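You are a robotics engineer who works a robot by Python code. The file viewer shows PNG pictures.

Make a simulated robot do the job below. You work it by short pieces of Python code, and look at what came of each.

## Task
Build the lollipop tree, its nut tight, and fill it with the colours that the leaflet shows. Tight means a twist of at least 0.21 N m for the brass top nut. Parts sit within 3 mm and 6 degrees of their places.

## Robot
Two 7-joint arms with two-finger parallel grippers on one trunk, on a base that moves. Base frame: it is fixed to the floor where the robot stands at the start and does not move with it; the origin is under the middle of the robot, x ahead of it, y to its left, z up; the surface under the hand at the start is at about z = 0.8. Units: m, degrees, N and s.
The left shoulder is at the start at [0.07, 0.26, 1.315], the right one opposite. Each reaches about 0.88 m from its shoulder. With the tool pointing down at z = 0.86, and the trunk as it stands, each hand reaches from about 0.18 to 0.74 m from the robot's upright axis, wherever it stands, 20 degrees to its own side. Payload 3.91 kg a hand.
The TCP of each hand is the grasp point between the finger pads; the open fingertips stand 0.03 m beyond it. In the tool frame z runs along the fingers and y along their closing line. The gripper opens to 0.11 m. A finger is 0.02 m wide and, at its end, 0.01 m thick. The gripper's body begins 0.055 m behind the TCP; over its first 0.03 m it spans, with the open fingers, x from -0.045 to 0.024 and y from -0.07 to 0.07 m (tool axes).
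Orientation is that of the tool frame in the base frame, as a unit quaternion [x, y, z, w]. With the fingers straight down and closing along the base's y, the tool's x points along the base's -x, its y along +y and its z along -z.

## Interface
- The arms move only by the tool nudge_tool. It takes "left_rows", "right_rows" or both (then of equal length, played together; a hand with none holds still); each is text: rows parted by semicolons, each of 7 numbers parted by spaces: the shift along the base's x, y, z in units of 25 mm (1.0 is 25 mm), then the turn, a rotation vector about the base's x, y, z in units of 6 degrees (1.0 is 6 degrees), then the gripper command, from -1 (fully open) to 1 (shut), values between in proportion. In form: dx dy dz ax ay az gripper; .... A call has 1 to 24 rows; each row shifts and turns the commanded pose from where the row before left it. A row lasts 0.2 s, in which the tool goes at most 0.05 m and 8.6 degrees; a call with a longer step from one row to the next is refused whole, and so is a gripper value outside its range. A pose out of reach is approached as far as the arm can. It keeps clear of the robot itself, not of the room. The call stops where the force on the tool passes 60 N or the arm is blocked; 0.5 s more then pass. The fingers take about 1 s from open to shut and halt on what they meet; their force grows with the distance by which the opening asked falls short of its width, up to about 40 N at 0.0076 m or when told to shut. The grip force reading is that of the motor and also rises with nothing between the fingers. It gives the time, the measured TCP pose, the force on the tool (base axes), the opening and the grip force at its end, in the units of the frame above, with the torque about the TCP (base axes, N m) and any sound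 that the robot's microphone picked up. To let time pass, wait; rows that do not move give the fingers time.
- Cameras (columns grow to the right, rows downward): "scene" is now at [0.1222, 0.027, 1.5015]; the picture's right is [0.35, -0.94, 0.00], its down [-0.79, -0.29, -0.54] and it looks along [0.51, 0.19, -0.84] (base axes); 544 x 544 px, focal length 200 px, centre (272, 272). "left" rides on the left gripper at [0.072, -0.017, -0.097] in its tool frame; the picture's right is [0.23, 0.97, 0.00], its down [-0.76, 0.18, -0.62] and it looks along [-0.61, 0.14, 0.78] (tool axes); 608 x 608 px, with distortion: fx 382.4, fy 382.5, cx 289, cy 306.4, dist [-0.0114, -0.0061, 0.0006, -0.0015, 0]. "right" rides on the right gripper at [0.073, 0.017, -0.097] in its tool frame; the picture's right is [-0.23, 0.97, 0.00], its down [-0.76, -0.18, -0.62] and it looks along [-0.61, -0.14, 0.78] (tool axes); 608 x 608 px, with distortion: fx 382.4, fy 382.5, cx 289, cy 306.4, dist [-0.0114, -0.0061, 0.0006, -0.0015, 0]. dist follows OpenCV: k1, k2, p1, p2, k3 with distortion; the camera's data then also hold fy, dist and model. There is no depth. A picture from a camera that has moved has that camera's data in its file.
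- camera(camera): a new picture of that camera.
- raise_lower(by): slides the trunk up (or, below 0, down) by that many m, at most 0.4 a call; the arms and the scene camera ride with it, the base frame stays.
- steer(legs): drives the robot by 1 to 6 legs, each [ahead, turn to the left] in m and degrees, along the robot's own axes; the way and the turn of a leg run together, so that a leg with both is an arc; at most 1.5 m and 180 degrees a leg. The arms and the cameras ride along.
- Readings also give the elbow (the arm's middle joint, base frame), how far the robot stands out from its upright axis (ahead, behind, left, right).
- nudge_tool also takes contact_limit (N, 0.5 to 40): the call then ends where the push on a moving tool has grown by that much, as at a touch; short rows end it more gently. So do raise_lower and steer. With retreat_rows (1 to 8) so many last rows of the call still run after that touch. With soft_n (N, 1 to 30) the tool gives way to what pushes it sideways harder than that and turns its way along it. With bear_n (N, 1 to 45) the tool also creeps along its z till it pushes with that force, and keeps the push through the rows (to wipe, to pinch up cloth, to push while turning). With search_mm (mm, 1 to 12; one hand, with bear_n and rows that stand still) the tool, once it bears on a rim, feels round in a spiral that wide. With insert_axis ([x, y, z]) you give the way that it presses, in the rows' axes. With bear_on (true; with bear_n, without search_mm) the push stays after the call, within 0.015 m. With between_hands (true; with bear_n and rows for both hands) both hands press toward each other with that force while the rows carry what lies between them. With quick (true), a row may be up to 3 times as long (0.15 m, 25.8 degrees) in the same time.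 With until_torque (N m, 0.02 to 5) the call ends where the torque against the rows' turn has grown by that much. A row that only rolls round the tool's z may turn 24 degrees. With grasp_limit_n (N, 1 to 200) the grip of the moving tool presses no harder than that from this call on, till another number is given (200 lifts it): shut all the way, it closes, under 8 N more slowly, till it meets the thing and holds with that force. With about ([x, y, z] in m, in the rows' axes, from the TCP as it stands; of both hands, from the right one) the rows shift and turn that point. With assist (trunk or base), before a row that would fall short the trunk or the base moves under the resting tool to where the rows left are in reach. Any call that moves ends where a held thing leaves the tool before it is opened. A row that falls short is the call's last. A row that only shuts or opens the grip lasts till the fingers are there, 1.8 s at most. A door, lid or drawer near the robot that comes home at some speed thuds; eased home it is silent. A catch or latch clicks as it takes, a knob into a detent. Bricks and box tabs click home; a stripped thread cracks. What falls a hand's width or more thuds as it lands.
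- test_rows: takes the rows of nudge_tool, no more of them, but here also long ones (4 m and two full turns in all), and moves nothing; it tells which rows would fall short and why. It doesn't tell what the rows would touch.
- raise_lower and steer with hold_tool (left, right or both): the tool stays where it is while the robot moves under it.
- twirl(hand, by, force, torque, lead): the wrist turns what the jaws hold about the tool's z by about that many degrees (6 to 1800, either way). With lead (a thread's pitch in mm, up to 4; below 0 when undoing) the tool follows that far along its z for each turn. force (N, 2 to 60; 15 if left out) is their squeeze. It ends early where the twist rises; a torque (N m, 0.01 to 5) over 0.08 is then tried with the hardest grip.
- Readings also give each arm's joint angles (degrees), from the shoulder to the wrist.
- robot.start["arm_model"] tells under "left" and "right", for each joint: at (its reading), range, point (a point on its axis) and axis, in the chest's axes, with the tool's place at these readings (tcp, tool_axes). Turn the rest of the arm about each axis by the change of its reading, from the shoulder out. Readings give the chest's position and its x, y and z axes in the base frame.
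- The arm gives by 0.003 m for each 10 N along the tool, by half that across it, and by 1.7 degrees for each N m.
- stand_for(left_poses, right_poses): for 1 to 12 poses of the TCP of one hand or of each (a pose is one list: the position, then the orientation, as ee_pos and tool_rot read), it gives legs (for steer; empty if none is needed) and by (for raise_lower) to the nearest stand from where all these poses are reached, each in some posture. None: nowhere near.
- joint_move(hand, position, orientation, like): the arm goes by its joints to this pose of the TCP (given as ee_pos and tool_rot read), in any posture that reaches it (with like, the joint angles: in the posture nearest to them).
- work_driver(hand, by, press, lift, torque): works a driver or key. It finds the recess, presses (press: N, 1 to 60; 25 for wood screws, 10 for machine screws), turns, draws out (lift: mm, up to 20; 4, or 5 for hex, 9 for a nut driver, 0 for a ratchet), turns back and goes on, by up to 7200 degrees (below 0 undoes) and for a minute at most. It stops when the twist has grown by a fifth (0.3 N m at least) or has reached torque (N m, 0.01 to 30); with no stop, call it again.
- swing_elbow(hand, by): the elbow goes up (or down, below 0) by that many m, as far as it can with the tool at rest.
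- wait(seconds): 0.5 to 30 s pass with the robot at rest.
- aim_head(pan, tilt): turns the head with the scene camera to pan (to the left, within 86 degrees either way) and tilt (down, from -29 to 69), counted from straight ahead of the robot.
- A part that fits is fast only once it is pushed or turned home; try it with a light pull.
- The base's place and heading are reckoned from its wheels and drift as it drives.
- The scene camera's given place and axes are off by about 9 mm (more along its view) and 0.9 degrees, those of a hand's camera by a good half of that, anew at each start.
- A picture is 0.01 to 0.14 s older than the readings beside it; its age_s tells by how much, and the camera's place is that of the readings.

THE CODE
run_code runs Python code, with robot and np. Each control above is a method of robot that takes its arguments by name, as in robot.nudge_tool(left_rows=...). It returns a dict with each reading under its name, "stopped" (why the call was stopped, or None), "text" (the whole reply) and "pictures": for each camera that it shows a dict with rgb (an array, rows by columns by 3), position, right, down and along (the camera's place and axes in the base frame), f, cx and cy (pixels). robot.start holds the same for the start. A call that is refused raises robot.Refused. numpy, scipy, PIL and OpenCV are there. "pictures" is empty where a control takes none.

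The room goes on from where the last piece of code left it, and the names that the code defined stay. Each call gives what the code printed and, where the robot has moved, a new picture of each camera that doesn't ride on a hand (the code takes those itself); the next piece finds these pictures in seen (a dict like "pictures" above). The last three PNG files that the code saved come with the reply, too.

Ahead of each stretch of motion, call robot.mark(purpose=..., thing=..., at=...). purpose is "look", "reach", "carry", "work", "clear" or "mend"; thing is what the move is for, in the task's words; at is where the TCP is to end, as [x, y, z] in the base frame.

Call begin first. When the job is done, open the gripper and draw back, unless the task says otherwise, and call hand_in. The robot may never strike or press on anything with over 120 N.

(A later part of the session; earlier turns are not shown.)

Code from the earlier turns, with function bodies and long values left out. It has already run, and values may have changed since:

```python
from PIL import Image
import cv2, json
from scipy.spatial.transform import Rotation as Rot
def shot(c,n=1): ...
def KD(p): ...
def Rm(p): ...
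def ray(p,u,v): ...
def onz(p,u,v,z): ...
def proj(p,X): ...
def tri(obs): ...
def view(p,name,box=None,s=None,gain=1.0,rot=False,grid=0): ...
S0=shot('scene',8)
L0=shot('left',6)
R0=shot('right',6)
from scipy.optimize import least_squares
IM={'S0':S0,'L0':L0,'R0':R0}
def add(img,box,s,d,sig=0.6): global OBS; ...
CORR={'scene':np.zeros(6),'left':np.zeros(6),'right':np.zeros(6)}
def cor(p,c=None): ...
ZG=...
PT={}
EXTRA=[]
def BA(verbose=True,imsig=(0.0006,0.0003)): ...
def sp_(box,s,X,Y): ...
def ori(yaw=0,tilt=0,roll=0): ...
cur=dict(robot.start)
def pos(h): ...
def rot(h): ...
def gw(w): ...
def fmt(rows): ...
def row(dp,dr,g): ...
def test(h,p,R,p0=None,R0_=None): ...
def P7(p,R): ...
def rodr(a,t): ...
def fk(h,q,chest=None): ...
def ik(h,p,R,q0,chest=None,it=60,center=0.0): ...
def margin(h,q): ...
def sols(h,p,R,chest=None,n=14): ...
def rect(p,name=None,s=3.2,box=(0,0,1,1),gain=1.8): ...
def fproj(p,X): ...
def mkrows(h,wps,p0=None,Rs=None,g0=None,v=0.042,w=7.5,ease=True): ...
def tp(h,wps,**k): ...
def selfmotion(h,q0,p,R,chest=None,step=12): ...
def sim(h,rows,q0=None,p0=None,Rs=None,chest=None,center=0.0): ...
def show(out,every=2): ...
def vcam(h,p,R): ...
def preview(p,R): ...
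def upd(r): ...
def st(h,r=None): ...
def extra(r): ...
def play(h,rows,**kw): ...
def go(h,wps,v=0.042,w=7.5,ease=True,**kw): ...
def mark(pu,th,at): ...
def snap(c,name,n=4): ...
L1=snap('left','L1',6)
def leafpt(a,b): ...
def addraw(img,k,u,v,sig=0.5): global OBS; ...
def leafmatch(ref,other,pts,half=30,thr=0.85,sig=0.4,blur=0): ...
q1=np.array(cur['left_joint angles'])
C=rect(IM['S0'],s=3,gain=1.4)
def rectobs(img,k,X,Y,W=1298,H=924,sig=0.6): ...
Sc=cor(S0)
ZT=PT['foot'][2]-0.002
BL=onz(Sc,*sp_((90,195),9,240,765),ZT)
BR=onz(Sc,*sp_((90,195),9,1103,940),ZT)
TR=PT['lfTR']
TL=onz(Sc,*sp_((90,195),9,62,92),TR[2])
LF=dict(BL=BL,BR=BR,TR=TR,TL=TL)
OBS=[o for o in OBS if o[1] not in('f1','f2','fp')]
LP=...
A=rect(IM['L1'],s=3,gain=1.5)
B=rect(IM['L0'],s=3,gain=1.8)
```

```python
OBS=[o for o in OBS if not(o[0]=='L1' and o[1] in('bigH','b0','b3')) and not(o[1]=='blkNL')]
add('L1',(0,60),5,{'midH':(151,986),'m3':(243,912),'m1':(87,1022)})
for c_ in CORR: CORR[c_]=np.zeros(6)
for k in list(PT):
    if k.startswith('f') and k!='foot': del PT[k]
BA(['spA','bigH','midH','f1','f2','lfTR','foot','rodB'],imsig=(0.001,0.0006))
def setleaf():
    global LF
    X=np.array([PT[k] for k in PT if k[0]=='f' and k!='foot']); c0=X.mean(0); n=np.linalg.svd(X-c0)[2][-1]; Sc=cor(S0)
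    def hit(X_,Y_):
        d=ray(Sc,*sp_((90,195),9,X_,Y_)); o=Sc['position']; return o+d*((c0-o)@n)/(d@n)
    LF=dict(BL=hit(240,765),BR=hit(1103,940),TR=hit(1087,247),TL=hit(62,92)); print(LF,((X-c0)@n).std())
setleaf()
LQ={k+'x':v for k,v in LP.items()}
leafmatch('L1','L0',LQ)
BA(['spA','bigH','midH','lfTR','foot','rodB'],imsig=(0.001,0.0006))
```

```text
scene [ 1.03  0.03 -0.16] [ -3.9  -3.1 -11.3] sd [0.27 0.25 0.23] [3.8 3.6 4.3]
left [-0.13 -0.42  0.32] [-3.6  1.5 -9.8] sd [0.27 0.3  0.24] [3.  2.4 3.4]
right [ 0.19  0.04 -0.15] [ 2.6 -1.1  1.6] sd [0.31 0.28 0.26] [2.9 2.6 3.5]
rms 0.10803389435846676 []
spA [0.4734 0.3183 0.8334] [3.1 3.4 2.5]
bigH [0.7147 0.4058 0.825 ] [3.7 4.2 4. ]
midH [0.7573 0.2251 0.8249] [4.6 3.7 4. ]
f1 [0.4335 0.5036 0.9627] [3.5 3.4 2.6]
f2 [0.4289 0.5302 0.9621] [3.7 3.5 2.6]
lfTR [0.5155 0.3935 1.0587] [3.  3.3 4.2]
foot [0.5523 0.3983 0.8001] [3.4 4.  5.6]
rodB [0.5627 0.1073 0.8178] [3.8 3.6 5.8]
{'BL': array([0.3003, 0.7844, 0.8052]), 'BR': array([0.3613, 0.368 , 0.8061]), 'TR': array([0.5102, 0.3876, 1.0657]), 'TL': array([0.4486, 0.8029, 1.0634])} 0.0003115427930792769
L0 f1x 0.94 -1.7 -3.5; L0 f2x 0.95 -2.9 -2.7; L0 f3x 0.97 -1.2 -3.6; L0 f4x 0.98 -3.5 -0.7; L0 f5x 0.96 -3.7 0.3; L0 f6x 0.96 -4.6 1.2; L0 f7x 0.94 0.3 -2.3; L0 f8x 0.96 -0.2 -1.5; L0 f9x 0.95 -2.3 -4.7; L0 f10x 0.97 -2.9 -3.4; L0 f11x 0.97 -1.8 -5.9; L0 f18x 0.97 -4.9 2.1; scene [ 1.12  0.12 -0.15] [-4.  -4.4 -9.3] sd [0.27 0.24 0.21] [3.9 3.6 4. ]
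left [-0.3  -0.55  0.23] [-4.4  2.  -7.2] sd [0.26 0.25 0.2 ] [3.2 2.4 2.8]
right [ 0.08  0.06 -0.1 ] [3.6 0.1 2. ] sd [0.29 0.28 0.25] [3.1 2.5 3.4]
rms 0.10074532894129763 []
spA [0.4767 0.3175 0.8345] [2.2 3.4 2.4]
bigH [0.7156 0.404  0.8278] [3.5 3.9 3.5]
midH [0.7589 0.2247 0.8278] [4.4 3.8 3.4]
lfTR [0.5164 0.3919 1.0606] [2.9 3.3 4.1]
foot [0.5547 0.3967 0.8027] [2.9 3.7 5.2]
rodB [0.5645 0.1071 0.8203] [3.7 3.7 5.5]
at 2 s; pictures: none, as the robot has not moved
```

```python
ZT=0.80; Sc=cor(S0)
add('S0',(150,200),6,{'spC':(152,649)},0.4); add('S0',(215,210),8,{'spB':(437,799)},0.4); add('S0',(195,295),20,{'smallH':(488,454)},0.4)
ob=lambda im,k:[(o[2],o[3]) for o in OBS if o[0]==im and o[1]==k][0]
PT['spC']=onz(Sc,*ob('S0','spC'),0.8345); PT['spB']=onz(Sc,*ob('S0','spB'),0.8345); PT['smallH']=onz(Sc,*ob('S0','smallH'),0.828); print(PT['spC'],PT['spB'],PT['smallH'])
ZG[1].append('smallH')
def jm(h,p,R,like):
    r=upd(robot.joint_move(hand=h,position=[float(x) for x in p],orientation=[float(x) for x in R.as_quat()],like=[float(x) for x in like])); st(h); extra(r); return r
R=ori(-35,40); G=np.r_[PT['spC'][:2],ZT+0.024]; p=G-R.apply([0,0,0.018+0.06])+[0,0,0.015]
q,e,pts=ik('left',p,R,[36,92,-112,117,22,4,50]); print(p,q.round(0),e)
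mark('reach','spacer',G-R.apply([0,0,0.018]))
r=jm('left',p,R,q)
L2=snap('left','L2',6); view(L2,'a.png',(0,0,608,420),2,1.6,grid=20); print(fproj(cor(L2),PT['spC']))
```

```text
[0.2768 0.4631 0.8345] [0.3907 0.1403 0.8345] [0.3026 0.2983 0.828 ]
[0.2358 0.4918 0.8988] [  35.   98. -113.  118.   20.    4.   51.] 1.583408930174896e-05
left t 5.1 p [0.2353 0.4921 0.8978] z [ 0.525 -0.368 -0.768] y [0.576 0.818 0.002] F [-0.8, -1.2, 0.6] T [0.01, 0.0, 0.02] w 0.1103 ff 0.1 q [36.3, 98.2, -114.5, 118.1, 19.4, 3.4, 51.0] elb [0.0465, 0.6369, 1.3281] STOP: None
[[302.4919 189.8925]]
at 5 s; pictures: scene, a.png
```

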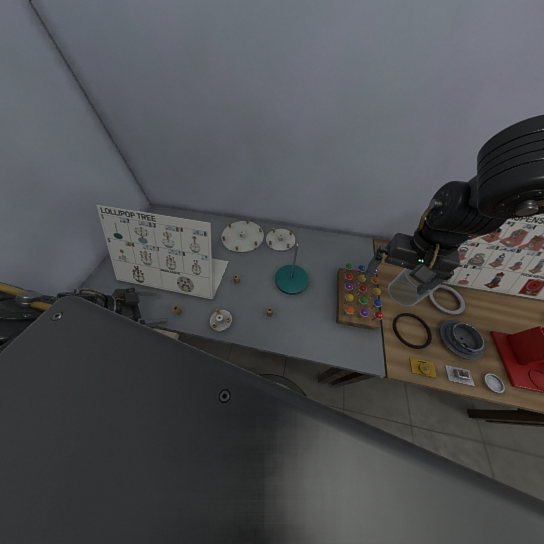

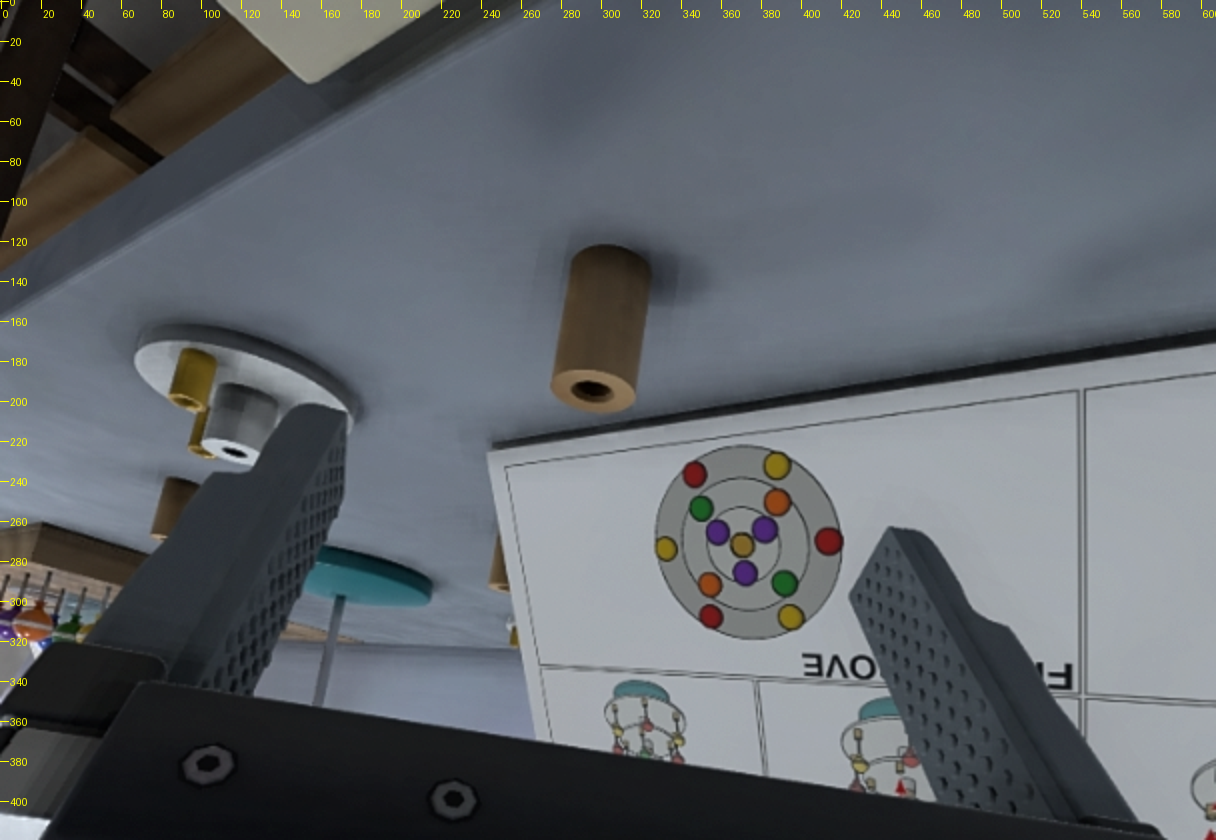

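```python
L0['tcp']=np.array(robot.start['left_ee_pos']); L0['R']=Rot.from_quat(robot.start['left_tool_rot']); R0['tcp']=np.array(robot.start['right_ee_pos']); R0['R']=Rot.from_quat(robot.start['right_tool_rot'])
def mnt(p): return p['R'].inv().apply(np.array(p['position'])-p['tcp']), p['R'].as_matrix().T@Rm(p)
for k in ('L0','L1','L2','R0'):
    t,M=mnt(IM[k]); print(k,t,np.degrees(Rot.from_matrix(M).as_rotvec()).round(2))
view(L2,'a.png',(50,110,350,330),5,1.7,grid=10)
view(L2,'b.png',(310,200,510,340),7,1.7,grid=10)
view(L0,'c.png',(130,180,480,340),4,2.6,grid=10)
```

```text
L0 [ 0.0737 -0.0171 -0.0989] [-32.53 -25.71  73.58]
L1 [ 0.0721 -0.0175 -0.0977] [-32.52 -25.71  73.63]
L2 [ 0.0715 -0.0171 -0.0985] [-32.49 -25.76  73.69]
R0 [ 0.0741  0.0161 -0.0971] [-27.47 -34.66  98.74]
at 5 s; pictures: a.png, b.png, c.png
```

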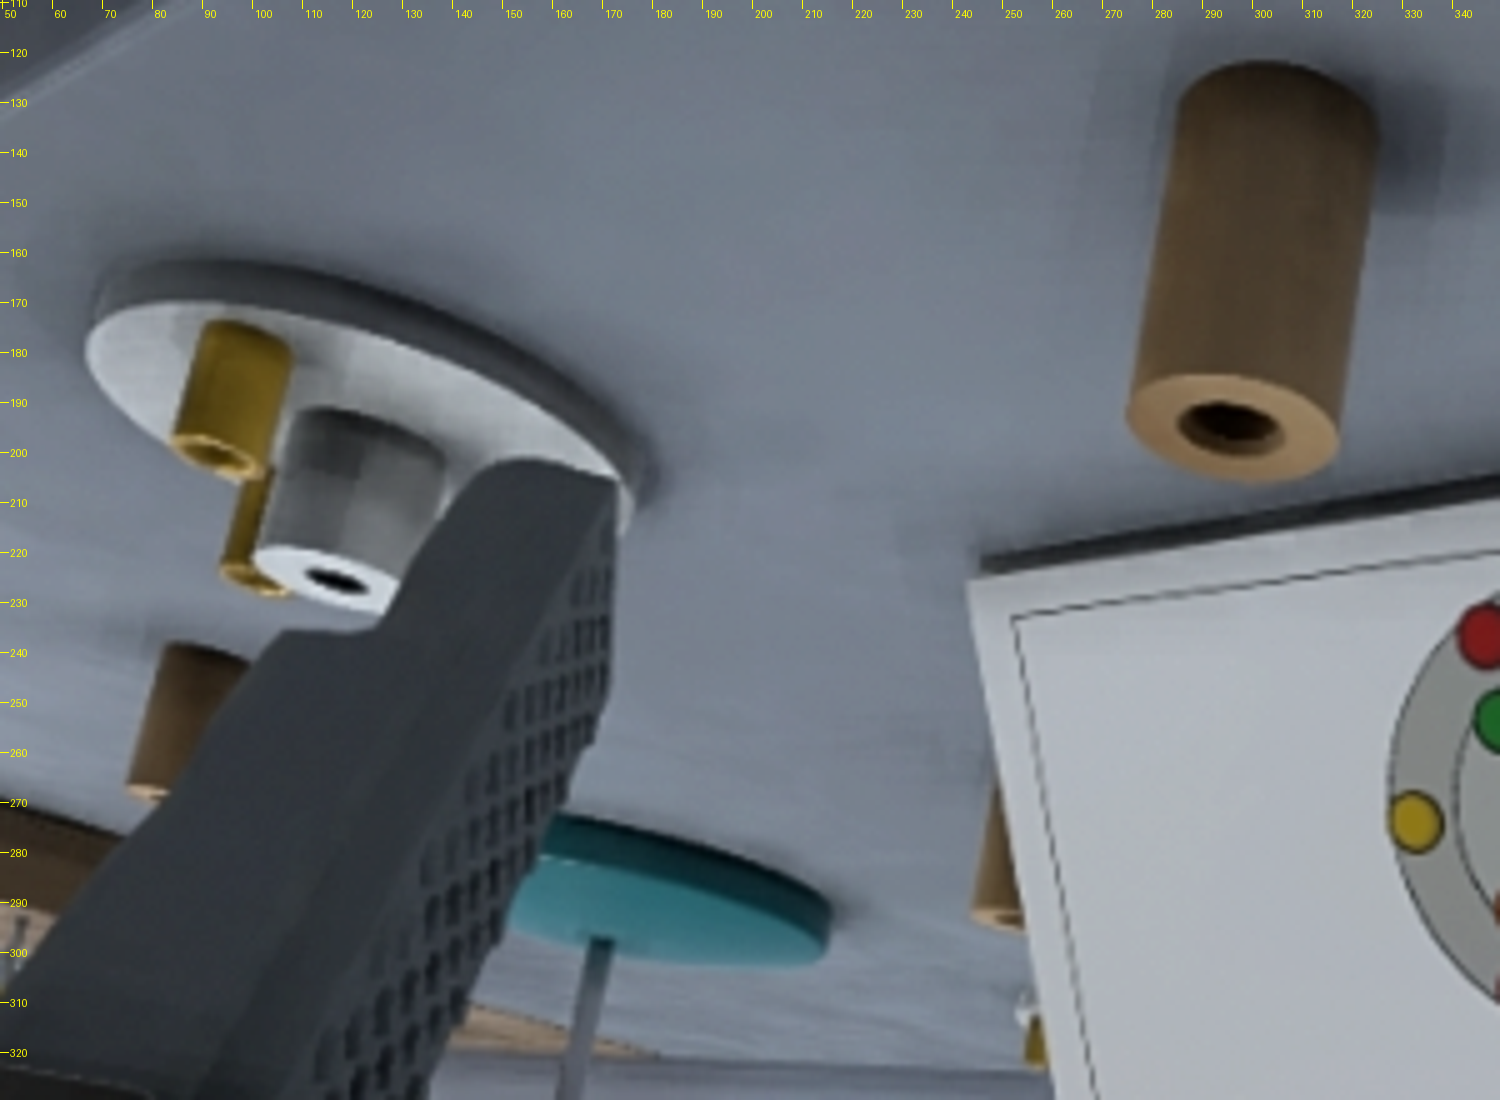

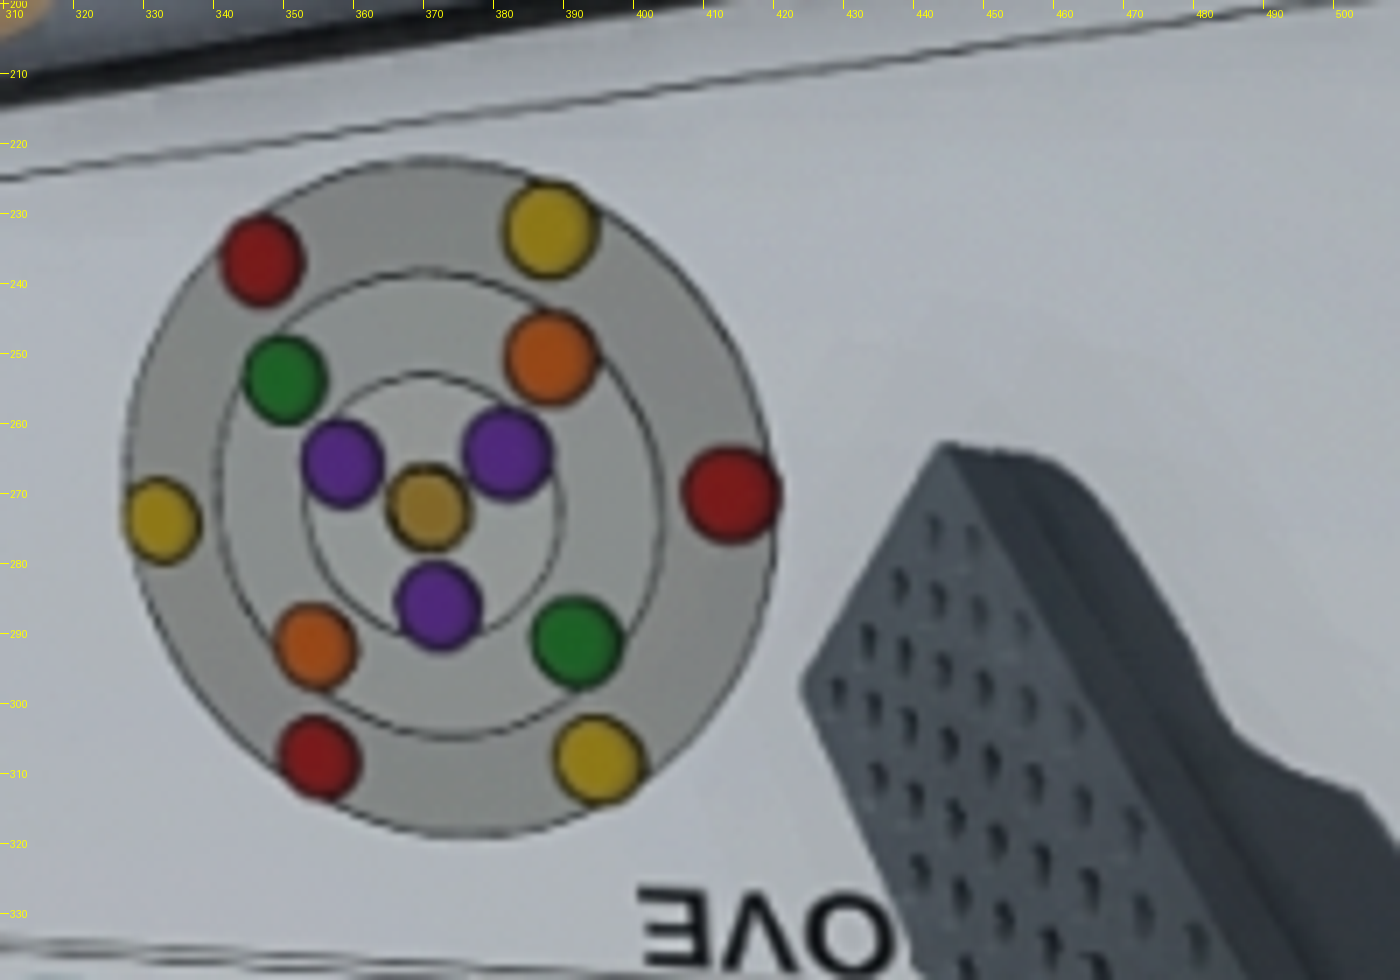

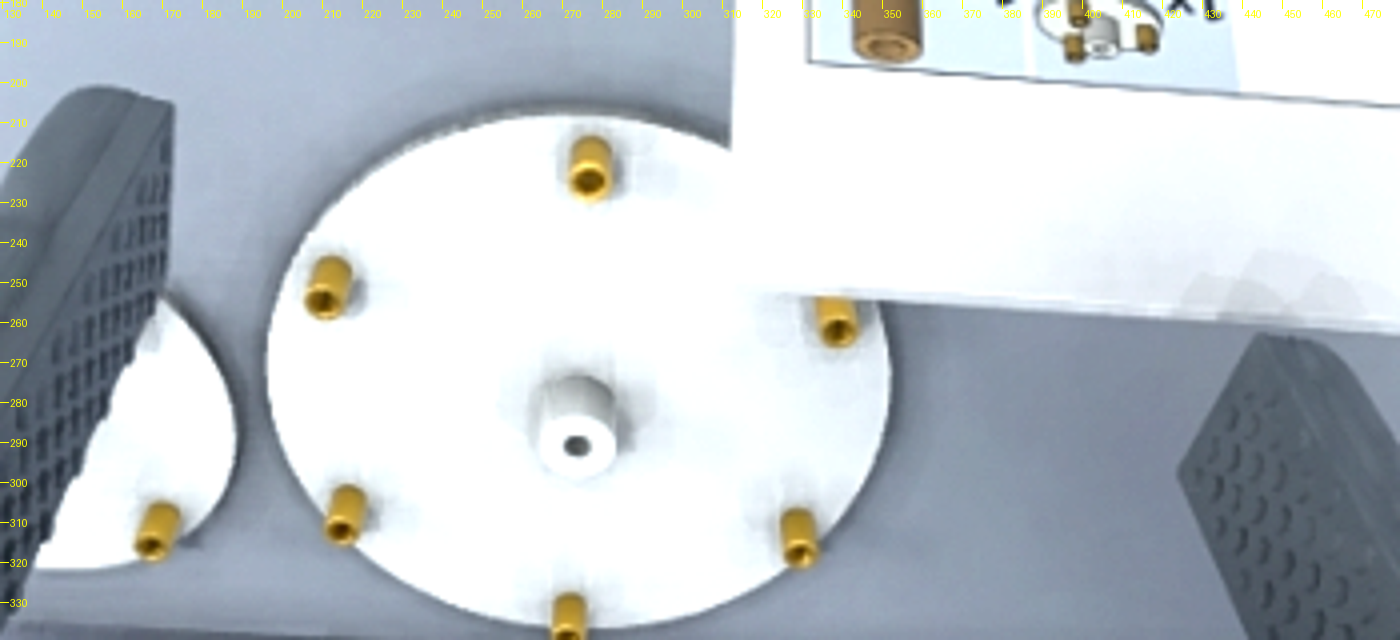

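```python
r=robot.camera(camera='left'); print(r['text']); print(r['pictures']['left']['position'])
add('L2',(50,110),5,{'spC':(1232,428),'smallH':(337,580),'rodB':(600,943),'fcBR':(1012,618)},0.4)
add('L2',(310,200),7,{'fd0':(162,521),'fd60':(319,757),'fd120':(598,760),'fd180':(731,495),'fd240':(550,230),'fd300':(262,261),'fdc':(429,508)},0.3)
view(L1,'a.png',(80,0,320,150),6,1.7,grid=10)
def blob(p,u,v,rad,tol=28):
    a=p['rgb'].astype(float); u0,v0=int(round(u)),int(round(v)); sub=a[v0-rad:v0+rad+1,u0-rad:u0+rad+1]; c=a[v0-1:v0+2,u0-1:u0+2].mean((0,1))
    m=(np.linalg.norm(sub-c,axis=2)<tol).astype(np.uint8); n,lab=cv2.connectedComponents(m,connectivity=4); m=lab==lab[rad,rad]; ys,xs=np.nonzero(m); return xs.mean()+u0-rad,ys.mean()+v0-rad
for k,(X,Y) in {'fd0':(819,682),'fd60':(788,602),'fd120':(707,587),'fd180':(657,651),'fd240':(687,729),'fd300':(768,745),'fdc':(737,665)}.items():
    u,v=608-X/2-.5,420-Y/2-.5; b=blob(L1,u,v,9); print(k,np.round([u,v],1),np.round(b,1)); addraw('L1',k,*b,0.3)
```

```text
taken
[0.1289 0.546  0.9276]
fd0 [198.   78.5] [197.7  78.3]
fd60 [213.5 118.5] [213.2 117.9]
fd120 [254. 126.] [253.4 125.4]
fd180 [279.  94.] [278.6  94. ]
fd240 [264.  55.] [263.9  54.6]
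fd300 [223.5  47. ] [223.4  46.4]
fdc [239.  87.] [238.8  86.3]
at 5 s; pictures: a.png
```

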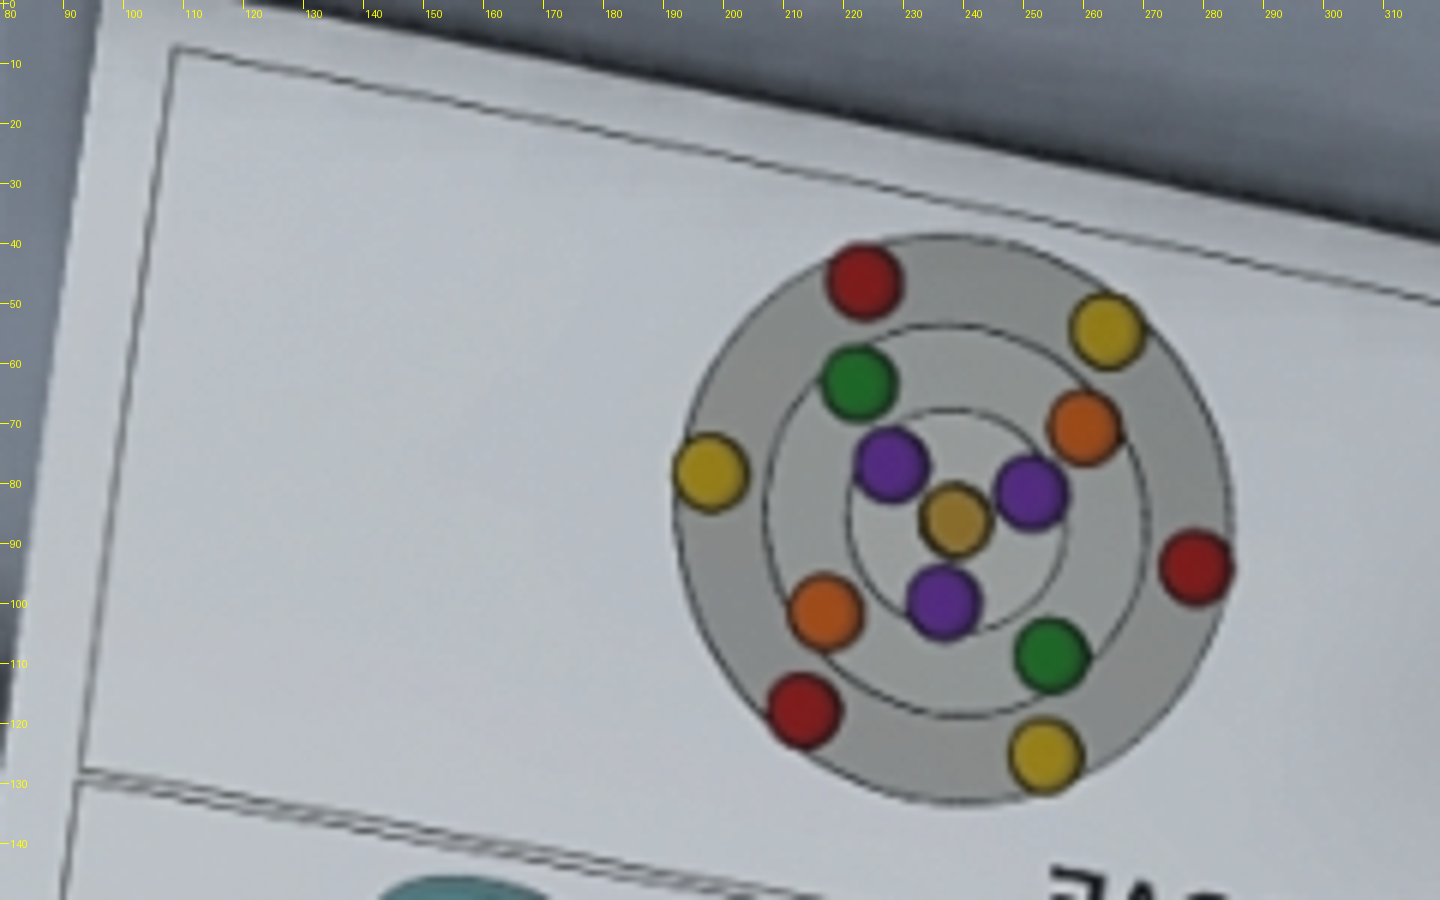

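```python
add('L1',(80,0),6,{'fcBR':(174,47)},0.4)
NOM={'left':(np.array([0.0722,-0.0172,-0.0974]),Rot.from_rotvec(np.radians([-32.51,-25.73,73.63])).as_matrix()),'right':(np.array([0.073,0.0168,-0.0972]),mnt(R0)[1])}
for h,nm,src in (('left','TL',L0),('right','TR',R0)):
    q=dict(src); q['position']=NOM[h][0]; q['right'],q['down'],q['along']=NOM[h][1].T; IM[nm]=q
for k,uv,X in (('tA',(172.3,205.7),(.01,-.055,.03)),('tB',(170.7,249),(-.01,-.055,.03)),('tC',(444.3,262.3),(.01,.055,.03)),('tD',(423.3,297.6),(-.01,.055,.03))):
    addraw('TL',k,*uv,0.7); PT[k]=np.array(X,float); print(k,uv,fproj(cor(IM['TL']),PT[k]),fproj(IM['TL'],PT[k]))
def fingerprior(P,pre='t'):
    A,B,C,D=[P[pre+x] for x in 'ABCD']; m=(A+B+C+D)/4; a=(A[0]-B[0]+C[0]-D[0])/4; b=(C[1]+D[1]-A[1]-B[1])/4
    dev=np.r_[A-m-[a,-b,0],B-m-[-a,-b,0],C-m-[a,b,0],D-m-[-a,b,0]]
    return np.r_[dev/0.0001,m[0]/0.0005,m[1]/0.0004,(m[2]-0.03)/0.001,(a-0.01)/0.001,(b-0.05515)/0.0007]
EXTRA[:]=[fingerprior]
ZG.append(['spA','spB','spC'])
BA(['spA','spB','spC','bigH','midH','smallH','foot','rodB','tA','tB','tC','tD'],imsig=(0.001,0.0006))
```

```text
tA (172.3, 205.7) [[164.4102 193.1758]] [[141.1884 194.2942]]
tB (170.7, 249) [[163.2702 240.4774]] [[141.3388 243.9907]]
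tC (444.3, 262.3) [[441.6585 251.8009]] [[433.3688 257.3456]]
tD (423.3, 297.6) [[420.4933 290.5521]] [[411.6154 297.3725]]
scene [ 1.22  0.14 -0.32] [ -2.7  -0.8 -10.7] sd [0.22 0.22 0.16] [3.3 3.  2.9]
left [-0.5  -0.5   0.12] [ -6.4  -1.5 -10.6] sd [0.18 0.2  0.11] [0.9 1.  1.3]
right [ 0.07  0.01 -0.23] [ 1.8 -0.3  0.3] sd [0.28 0.26 0.24] [2.4 2.3 2.7]
rms 0.10186458340457699 []
spA [0.4738 0.3145 0.8348] [1.2 1.2 1.2]
spB [0.3887 0.1375 0.8348] [2.1 2.1 1.3]
spC [0.2739 0.4593 0.8347] [1.6 1.1 1.2]
bigH [0.7121 0.4014 0.8295] [1.8 1.7 1.4]
midH [0.7556 0.2224 0.8294] [2.6 2.1 1.4]
smallH [0.3002 0.2948 0.8295] [1.4 1.6 1.2]
foot [0.5518 0.3938 0.8033] [2.  1.5 4.7]
rodB [0.5618 0.1045 0.8215] [1.8 2.  1.8]
tA [ 0.0095 -0.0551  0.0297] [0.5 0.6 1. ]
tB [-0.0096 -0.0551  0.0297] [0.5 0.6 1. ]
tC [0.0095 0.0553 0.0297] [0.5 0.6 1. ]
tD [-0.0096  0.0553  0.0297] [0.5 0.6 1. ]
at 5 s; pictures: none, as the robot has not moved
```

```python
import inspect
def BA(verbose=True,imsig=(0.001,0.0006),perim=False):
    names=sorted({o[1] for o in OBS}); ims=sorted({o[0] for o in OBS})
    for n in names:
        if n not in PT:
            oo=[(cor(IM[o[0]]),o[2],o[3]) for o in OBS if o[1]==n]
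            PT[n]=tri(oo)[0] if len(oo)>1 else onz(*oo[0],0.83)
    cams=['scene','left','right']; ni=len(ims)
    x0=np.concatenate([CORR[c] for c in cams]+[np.zeros(6*ni)]+[PT[n] for n in names]); o0=18+6*ni
    idx={n:i for i,n in enumerate(names)}
    byim={i:[o for o in OBS if o[0]==i] for i in ims}
    pre={i:(Rm(IM[i]),np.array(IM[i]['position']),*KD(IM[i]),[idx[o[1]] for o in byim[i]],np.array([[o[2],o[3]] for o in byim[i]]),np.array([o[4] for o in byim[i]])[:,None]) for i in ims}
    sg=np.array([[1e-4]*6 if i in('TL','TR') else [imsig[0]]*3+[imsig[1]]*3 for i in ims])
    def res(x,split=False):
        X=x[o0:].reshape(-1,3); r=[]; det=[]
        for j,i in enumerate(ims):
            c=x[6*cams.index(IM[i]['name']):][:6]+x[18+6*j:24+6*j]; R,t,K,D,ii,uv,sig=pre[i]
            C=(X[ii]-t-R@c[3:])@(R@cv2.Rodrigues(c[:3].copy())[0]); a=C[:,0]/C[:,2]; b=C[:,1]/C[:,2]; r2=a*a+b*b; k=1+D[0]*r2+D[1]*r2*r2
            e=np.c_[K[0,0]*(a*k+2*D[2]*a*b+D[3]*(r2+2*a*a))+K[0,2],K[1,1]*(b*k+D[2]*(r2+2*b*b)+2*D[3]*a*b)+K[1,2]]-uv
            if split: det+= [(i,o[1],ee) for o,ee in zip(byim[i],e)]
            r.append((e/sig).ravel())
        if split: return det
        r.append(x[0:6]/np.array([.015,.015,.015,.007,.007,.012]))
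        for k in (1,2): r.append(x[6*k:6*k+6]/np.array([.008,.008,.008,.005,.005,.009]))
        r.append((x[18:o0].reshape(-1,6)/sg).ravel())
        for g in ZG:
            z=np.array([X[idx[n],2] for n in g if n in idx])
            if len(z)>1: r.append((z-z.mean())/0.0003)
        Pd={n:X[idx[n]] for n in names}
        for f in EXTRA: r.append(np.atleast_1d(f(Pd)))
        r.append((X[:,2]-0.8)/1.0)
        return np.concatenate(r)
    s=least_squares(res,x0,loss='soft_l1',f_scale=2,x_scale=0.001,max_nfev=25)
    for k,c in enumerate(cams): CORR[c]=s.x[6*k:6*k+6]
    for n in names: PT[n]=s.x[o0+3*idx[n]:o0+3*idx[n]+3]
    for j,i in enumerate(ims): IM[i]['own']=s.x[18+6*j:24+6*j]
    cov=np.linalg.inv(s.jac.T@s.jac); sd=np.sqrt(np.diag(cov))
    for k,c in enumerate(cams): print(c,np.degrees(CORR[c][:3]).round(2),(CORR[c][3:]*1e3).round(1),'sd',np.degrees(sd[6*k:6*k+3]).round(2),(sd[6*k+3:6*k+6]*1e3).round(1))
    det=res(s.x,True); print('rms %.2f'%np.sqrt(np.mean([e@e for _,_,e in det])/2),[(i,n,e.round(1)) for i,n,e in det if np.hypot(*e)>1.2])
    if perim:
        for i in ims:
            if 'tcp' in IM[i] and i[0]!='T': print(i,'own',(Rm(IM[i])@IM[i]['own'][3:]*1e3).round(1),np.degrees(IM[i]['own'][:3]).round(2),'tcp-cam',((IM[i]['tcp']+IM[i]['R'].apply(NOM[IM[i]['name']][0])-IM[i]['position'])*1e3).round(1))
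    if verbose:
        for n in (names if verbose is True else verbose): print(n,PT[n].round(4),(sd[o0+3*idx[n]:][:3]*1e3).round(1))
def cc(p): return cor(p,CORR[p['name']]+p.get('own',0))
BA(['spA','spB','spC','bigH','midH','smallH','rodB'],perim=True)
def circ(c,r,n=60,ax=(0,0,1)):
    ax=np.array(ax,float); a=np.cross(ax,[1,0.1,0.02]); a/=np.linalg.norm(a); b=np.cross(ax,a); t=np.linspace(0,2*np.pi,n)[:,None]; return np.array(c)+r*(np.cos(t)*a+np.sin(t)*b)
def over(p,name,curves,box=None,s=None,gain=1.7,cam=None,rot=False):
    from PIL import ImageDraw
    s=view(p,name,box,s,gain,grid=10 if box is not None and box[2]-box[0]<320 else 20); box=box or (0,0); im=Image.open(name); d=ImageDraw.Draw(im); c=cam or cc(p)
    for cv in curves:
        uv=(fproj(c,np.atleast_2d(cv))-np.array(box[:2])+.5)*s
        for x,y in uv: d.ellipse([x-1,y-1,x+1,y+1],fill=(255,0,255))
    if rot: im=im.rotate(180)
    im.save(name)
C=PT['spC']; H=PT['smallH']
over(L2,'a.png',[circ(C,.011),circ(C,.0055),circ(C-[0,0,.036],.011),circ(H,.011),circ(H,.0043),circ(H-[0,0,.024],.011),circ(H-[0,0,.024],.04),circ(H-[0,0,.030],.04)],(50,110,350,330),5)
```

```text
scene [ 1.28  0.2  -0.36] [ -3.5  -0.1 -11.2] sd [0.25 0.26 0.18] [3.8 3.4 3.4]
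left [-0.59 -0.48  0.12] [ -6.7  -1.9 -10.9] sd [0.19 0.21 0.11] [0.8 0.9 1.4]
right [ 0.05 -0.09 -0.28] [ 2.5  0.1 -0.8] sd [0.36 0.34 0.28] [3.2 3.2 3.3]
rms 0.10 []
L0 own [ 0.3 -0.2 -0.6] [-0.01 -0.    0.  ] tcp-cam [ 1.5 -0.1 -1.5]
L1 own [-0.8 -0.3  0.5] [ 0.01 -0.03 -0.  ] tcp-cam [ 0.   0.3 -0.4]
L2 own [0.3 0.4 0.1] [-0.01  0.03 -0.01] tcp-cam [ 0.1 -0.2 -1.3]
R0 own [0. 0. 0.] [ 0. -0. -0.] tcp-cam [1.1 0.7 0.1]
spA [0.4739 0.3144 0.8347] [1.2 1.1 1.1]
spB [0.3888 0.1374 0.8347] [2.3 2.1 1.1]
spC [0.2737 0.4591 0.8347] [1.6 0.9 1.1]
bigH [0.7124 0.4014 0.8296] [1.9 1.7 1.2]
midH [0.7561 0.2223 0.8295] [2.7 2.2 1.2]
smallH [0.3001 0.2947 0.8295] [1.5 1.6 1.2]
rodB [0.5618 0.1045 0.8221] [2.  2.1 1.9]
at 5 s; pictures: a.png
```

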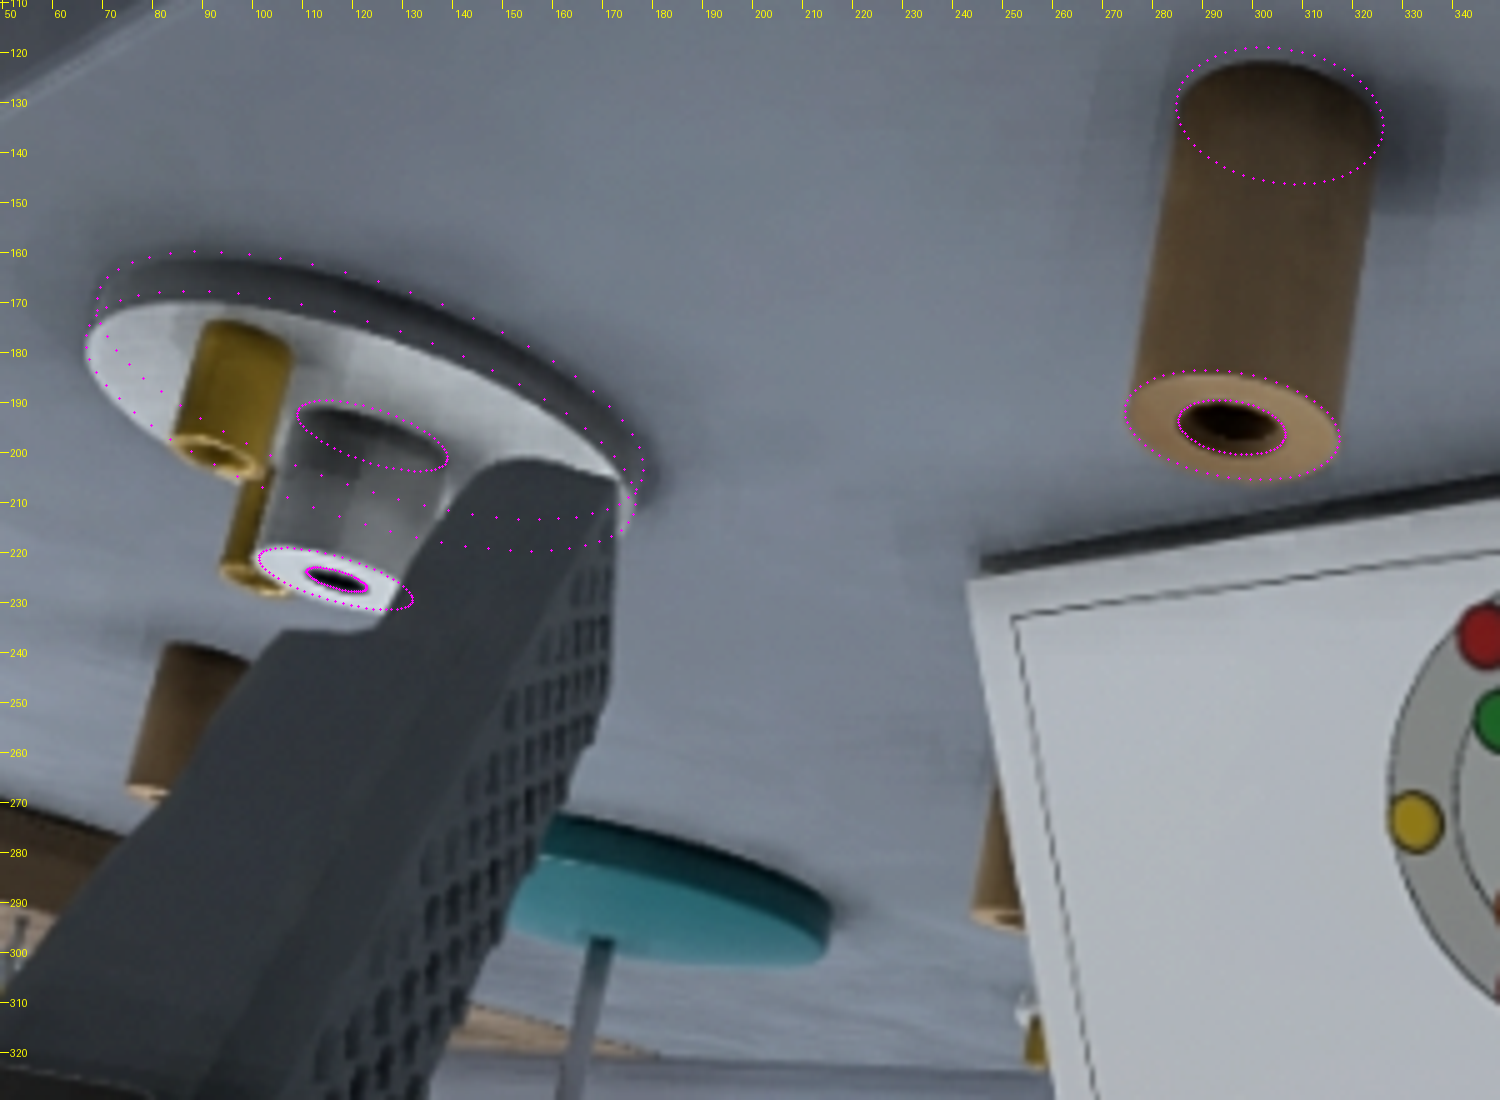

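```python
R=ori(-35,40); G=np.r_[PT['spC'][:2],ZT+0.022]; p=G-R.apply([0,0,0.018])
mark('reach','spacer',p)
r=go('left',[(p-R.apply([0,0,0.03])+[0,0,0.004],R,gw(0.055)),(p,R,gw(0.045))],v=0.022)
L3=snap('left','L3',3)
over(L3,'a.png',[circ(PT['spC'],.011),circ(PT['spC']-[0,0,.0345],.011)],(150,120,450,400),4)
```

```text
left t 6.6 p [0.264  0.465  0.8357] z [ 0.528 -0.375 -0.762] y [ 0.573  0.819 -0.005] F [-0.4, -0.4, -0.6] T [0.0, 0.02, -0.02] w 0.0451 ff 0.0 q [34.3, 85.6, -115.5, 110.7, 24.6, -1.1, 53.1] elb [0.0914, 0.6391, 1.2619] STOP: None
  >> left joints allow a turn about the tool's z of: [220.0, -120.0]
at 7 s; pictures: scene, a.png
```

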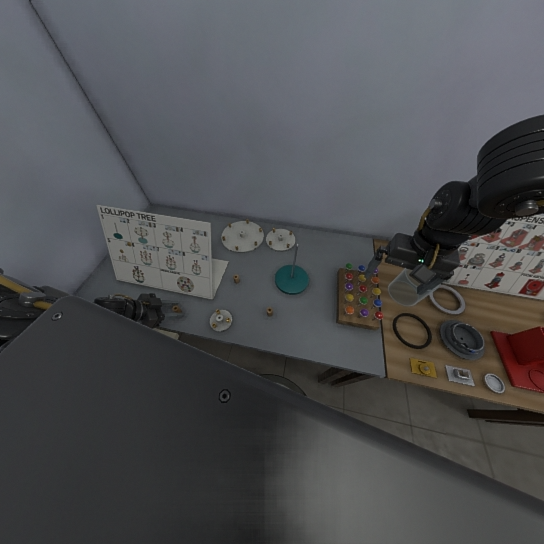

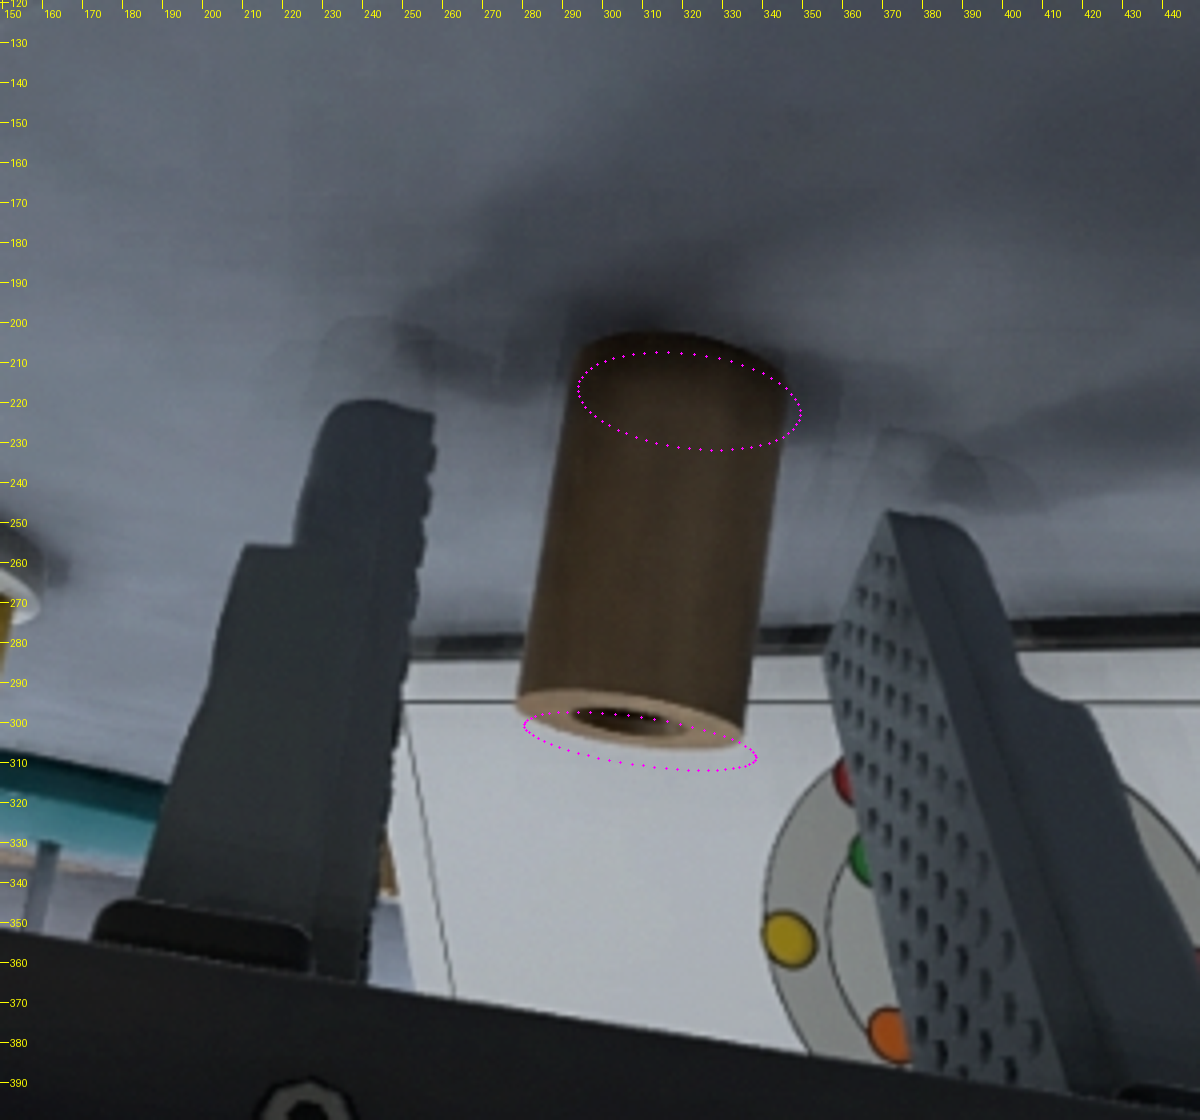

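```python
add('L3',(150,120),4,{'spC':(630,720),'fd0':(790,939),'rodB':(48,847)},0.4)
BA(['spA','spB','spC','bigH','midH','smallH','rodB'],perim=True)
def grip(h,g,**kw): return play(h,[[0,0,0,0,0,0,g]],**kw)
r=grip('left',1,grasp_limit_n=25)
L4=snap('left','L4',3); view(L4,'a.png',(200,160,420,380),5,2.0,grid=10)
print(mnt(L3)[0],mnt(L4)[0],L3['position'],L4['position'])
```

```text
scene [ 1.25  0.2  -0.33] [ -2.4   0.1 -13.1] sd [0.24 0.26 0.18] [3.7 3.4 3.2]
left [-0.53 -0.51  0.1 ] [ -6.6  -1.5 -11.7] sd [0.19 0.21 0.1 ] [0.8 0.9 1.3]
right [ 0.01 -0.14 -0.3 ] [ 0.9  0.2 -1.2] sd [0.36 0.34 0.27] [3.1 3.2 3.3]
rms 0.10 []
L0 own [ 0.5 -0.4 -0.7] [-0.01 -0.01 -0.  ] tcp-cam [ 1.5 -0.1 -1.5]
L1 own [-0.9 -0.2  0.4] [ 0.02 -0.02  0.01] tcp-cam [ 0.   0.3 -0.4]
L2 own [-0.   0.1 -0.4] [ 0.01  0.03 -0.01] tcp-cam [ 0.1 -0.2 -1.3]
L3 own [0.3 0.5 0.9] [-0.02  0.   -0.  ] tcp-cam [0.2 0.6 0.6]
R0 own [0. 0. 0.] [ 0. -0. -0.] tcp-cam [1.1 0.7 0.1]
spA [0.4739 0.3136 0.834 ] [1.1 1.1 1. ]
spB [0.3886 0.1363 0.834 ] [2.2 2.  1. ]
spC [0.2735 0.4586 0.8339] [1.3 0.8 1. ]
bigH [0.713  0.4008 0.829 ] [1.8 1.7 1.2]
midH [0.7566 0.2212 0.829 ] [2.7 2.1 1.2]
smallH [0.2995 0.2939 0.829 ] [1.4 1.5 1.1]
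rodB [0.5618 0.1031 0.821 ] [1.9 2.  1.7]
left t 8.0 p [0.2641 0.4647 0.8367] z [ 0.526 -0.369 -0.766] y [ 0.574  0.819 -0.   ] F [0.0, -0.1, 1.2] T [-0.01, -0.03, 0.01] w 0.021 ff 23.2 q [34.4, 85.8, -115.4, 111.1, 24.2, -1.7, 52.9] elb [0.0915, 0.633, 1.2616] STOP: None
  >> left joints allow a turn about the tool's z of: [220.0, -120.0]
[ 0.0724 -0.0178 -0.0968] [ 0.0724 -0.0175 -0.0983] [0.1573 0.5181 0.8627] [0.1569 0.5185 0.8655]
at 8 s; pictures: scene, a.png
```

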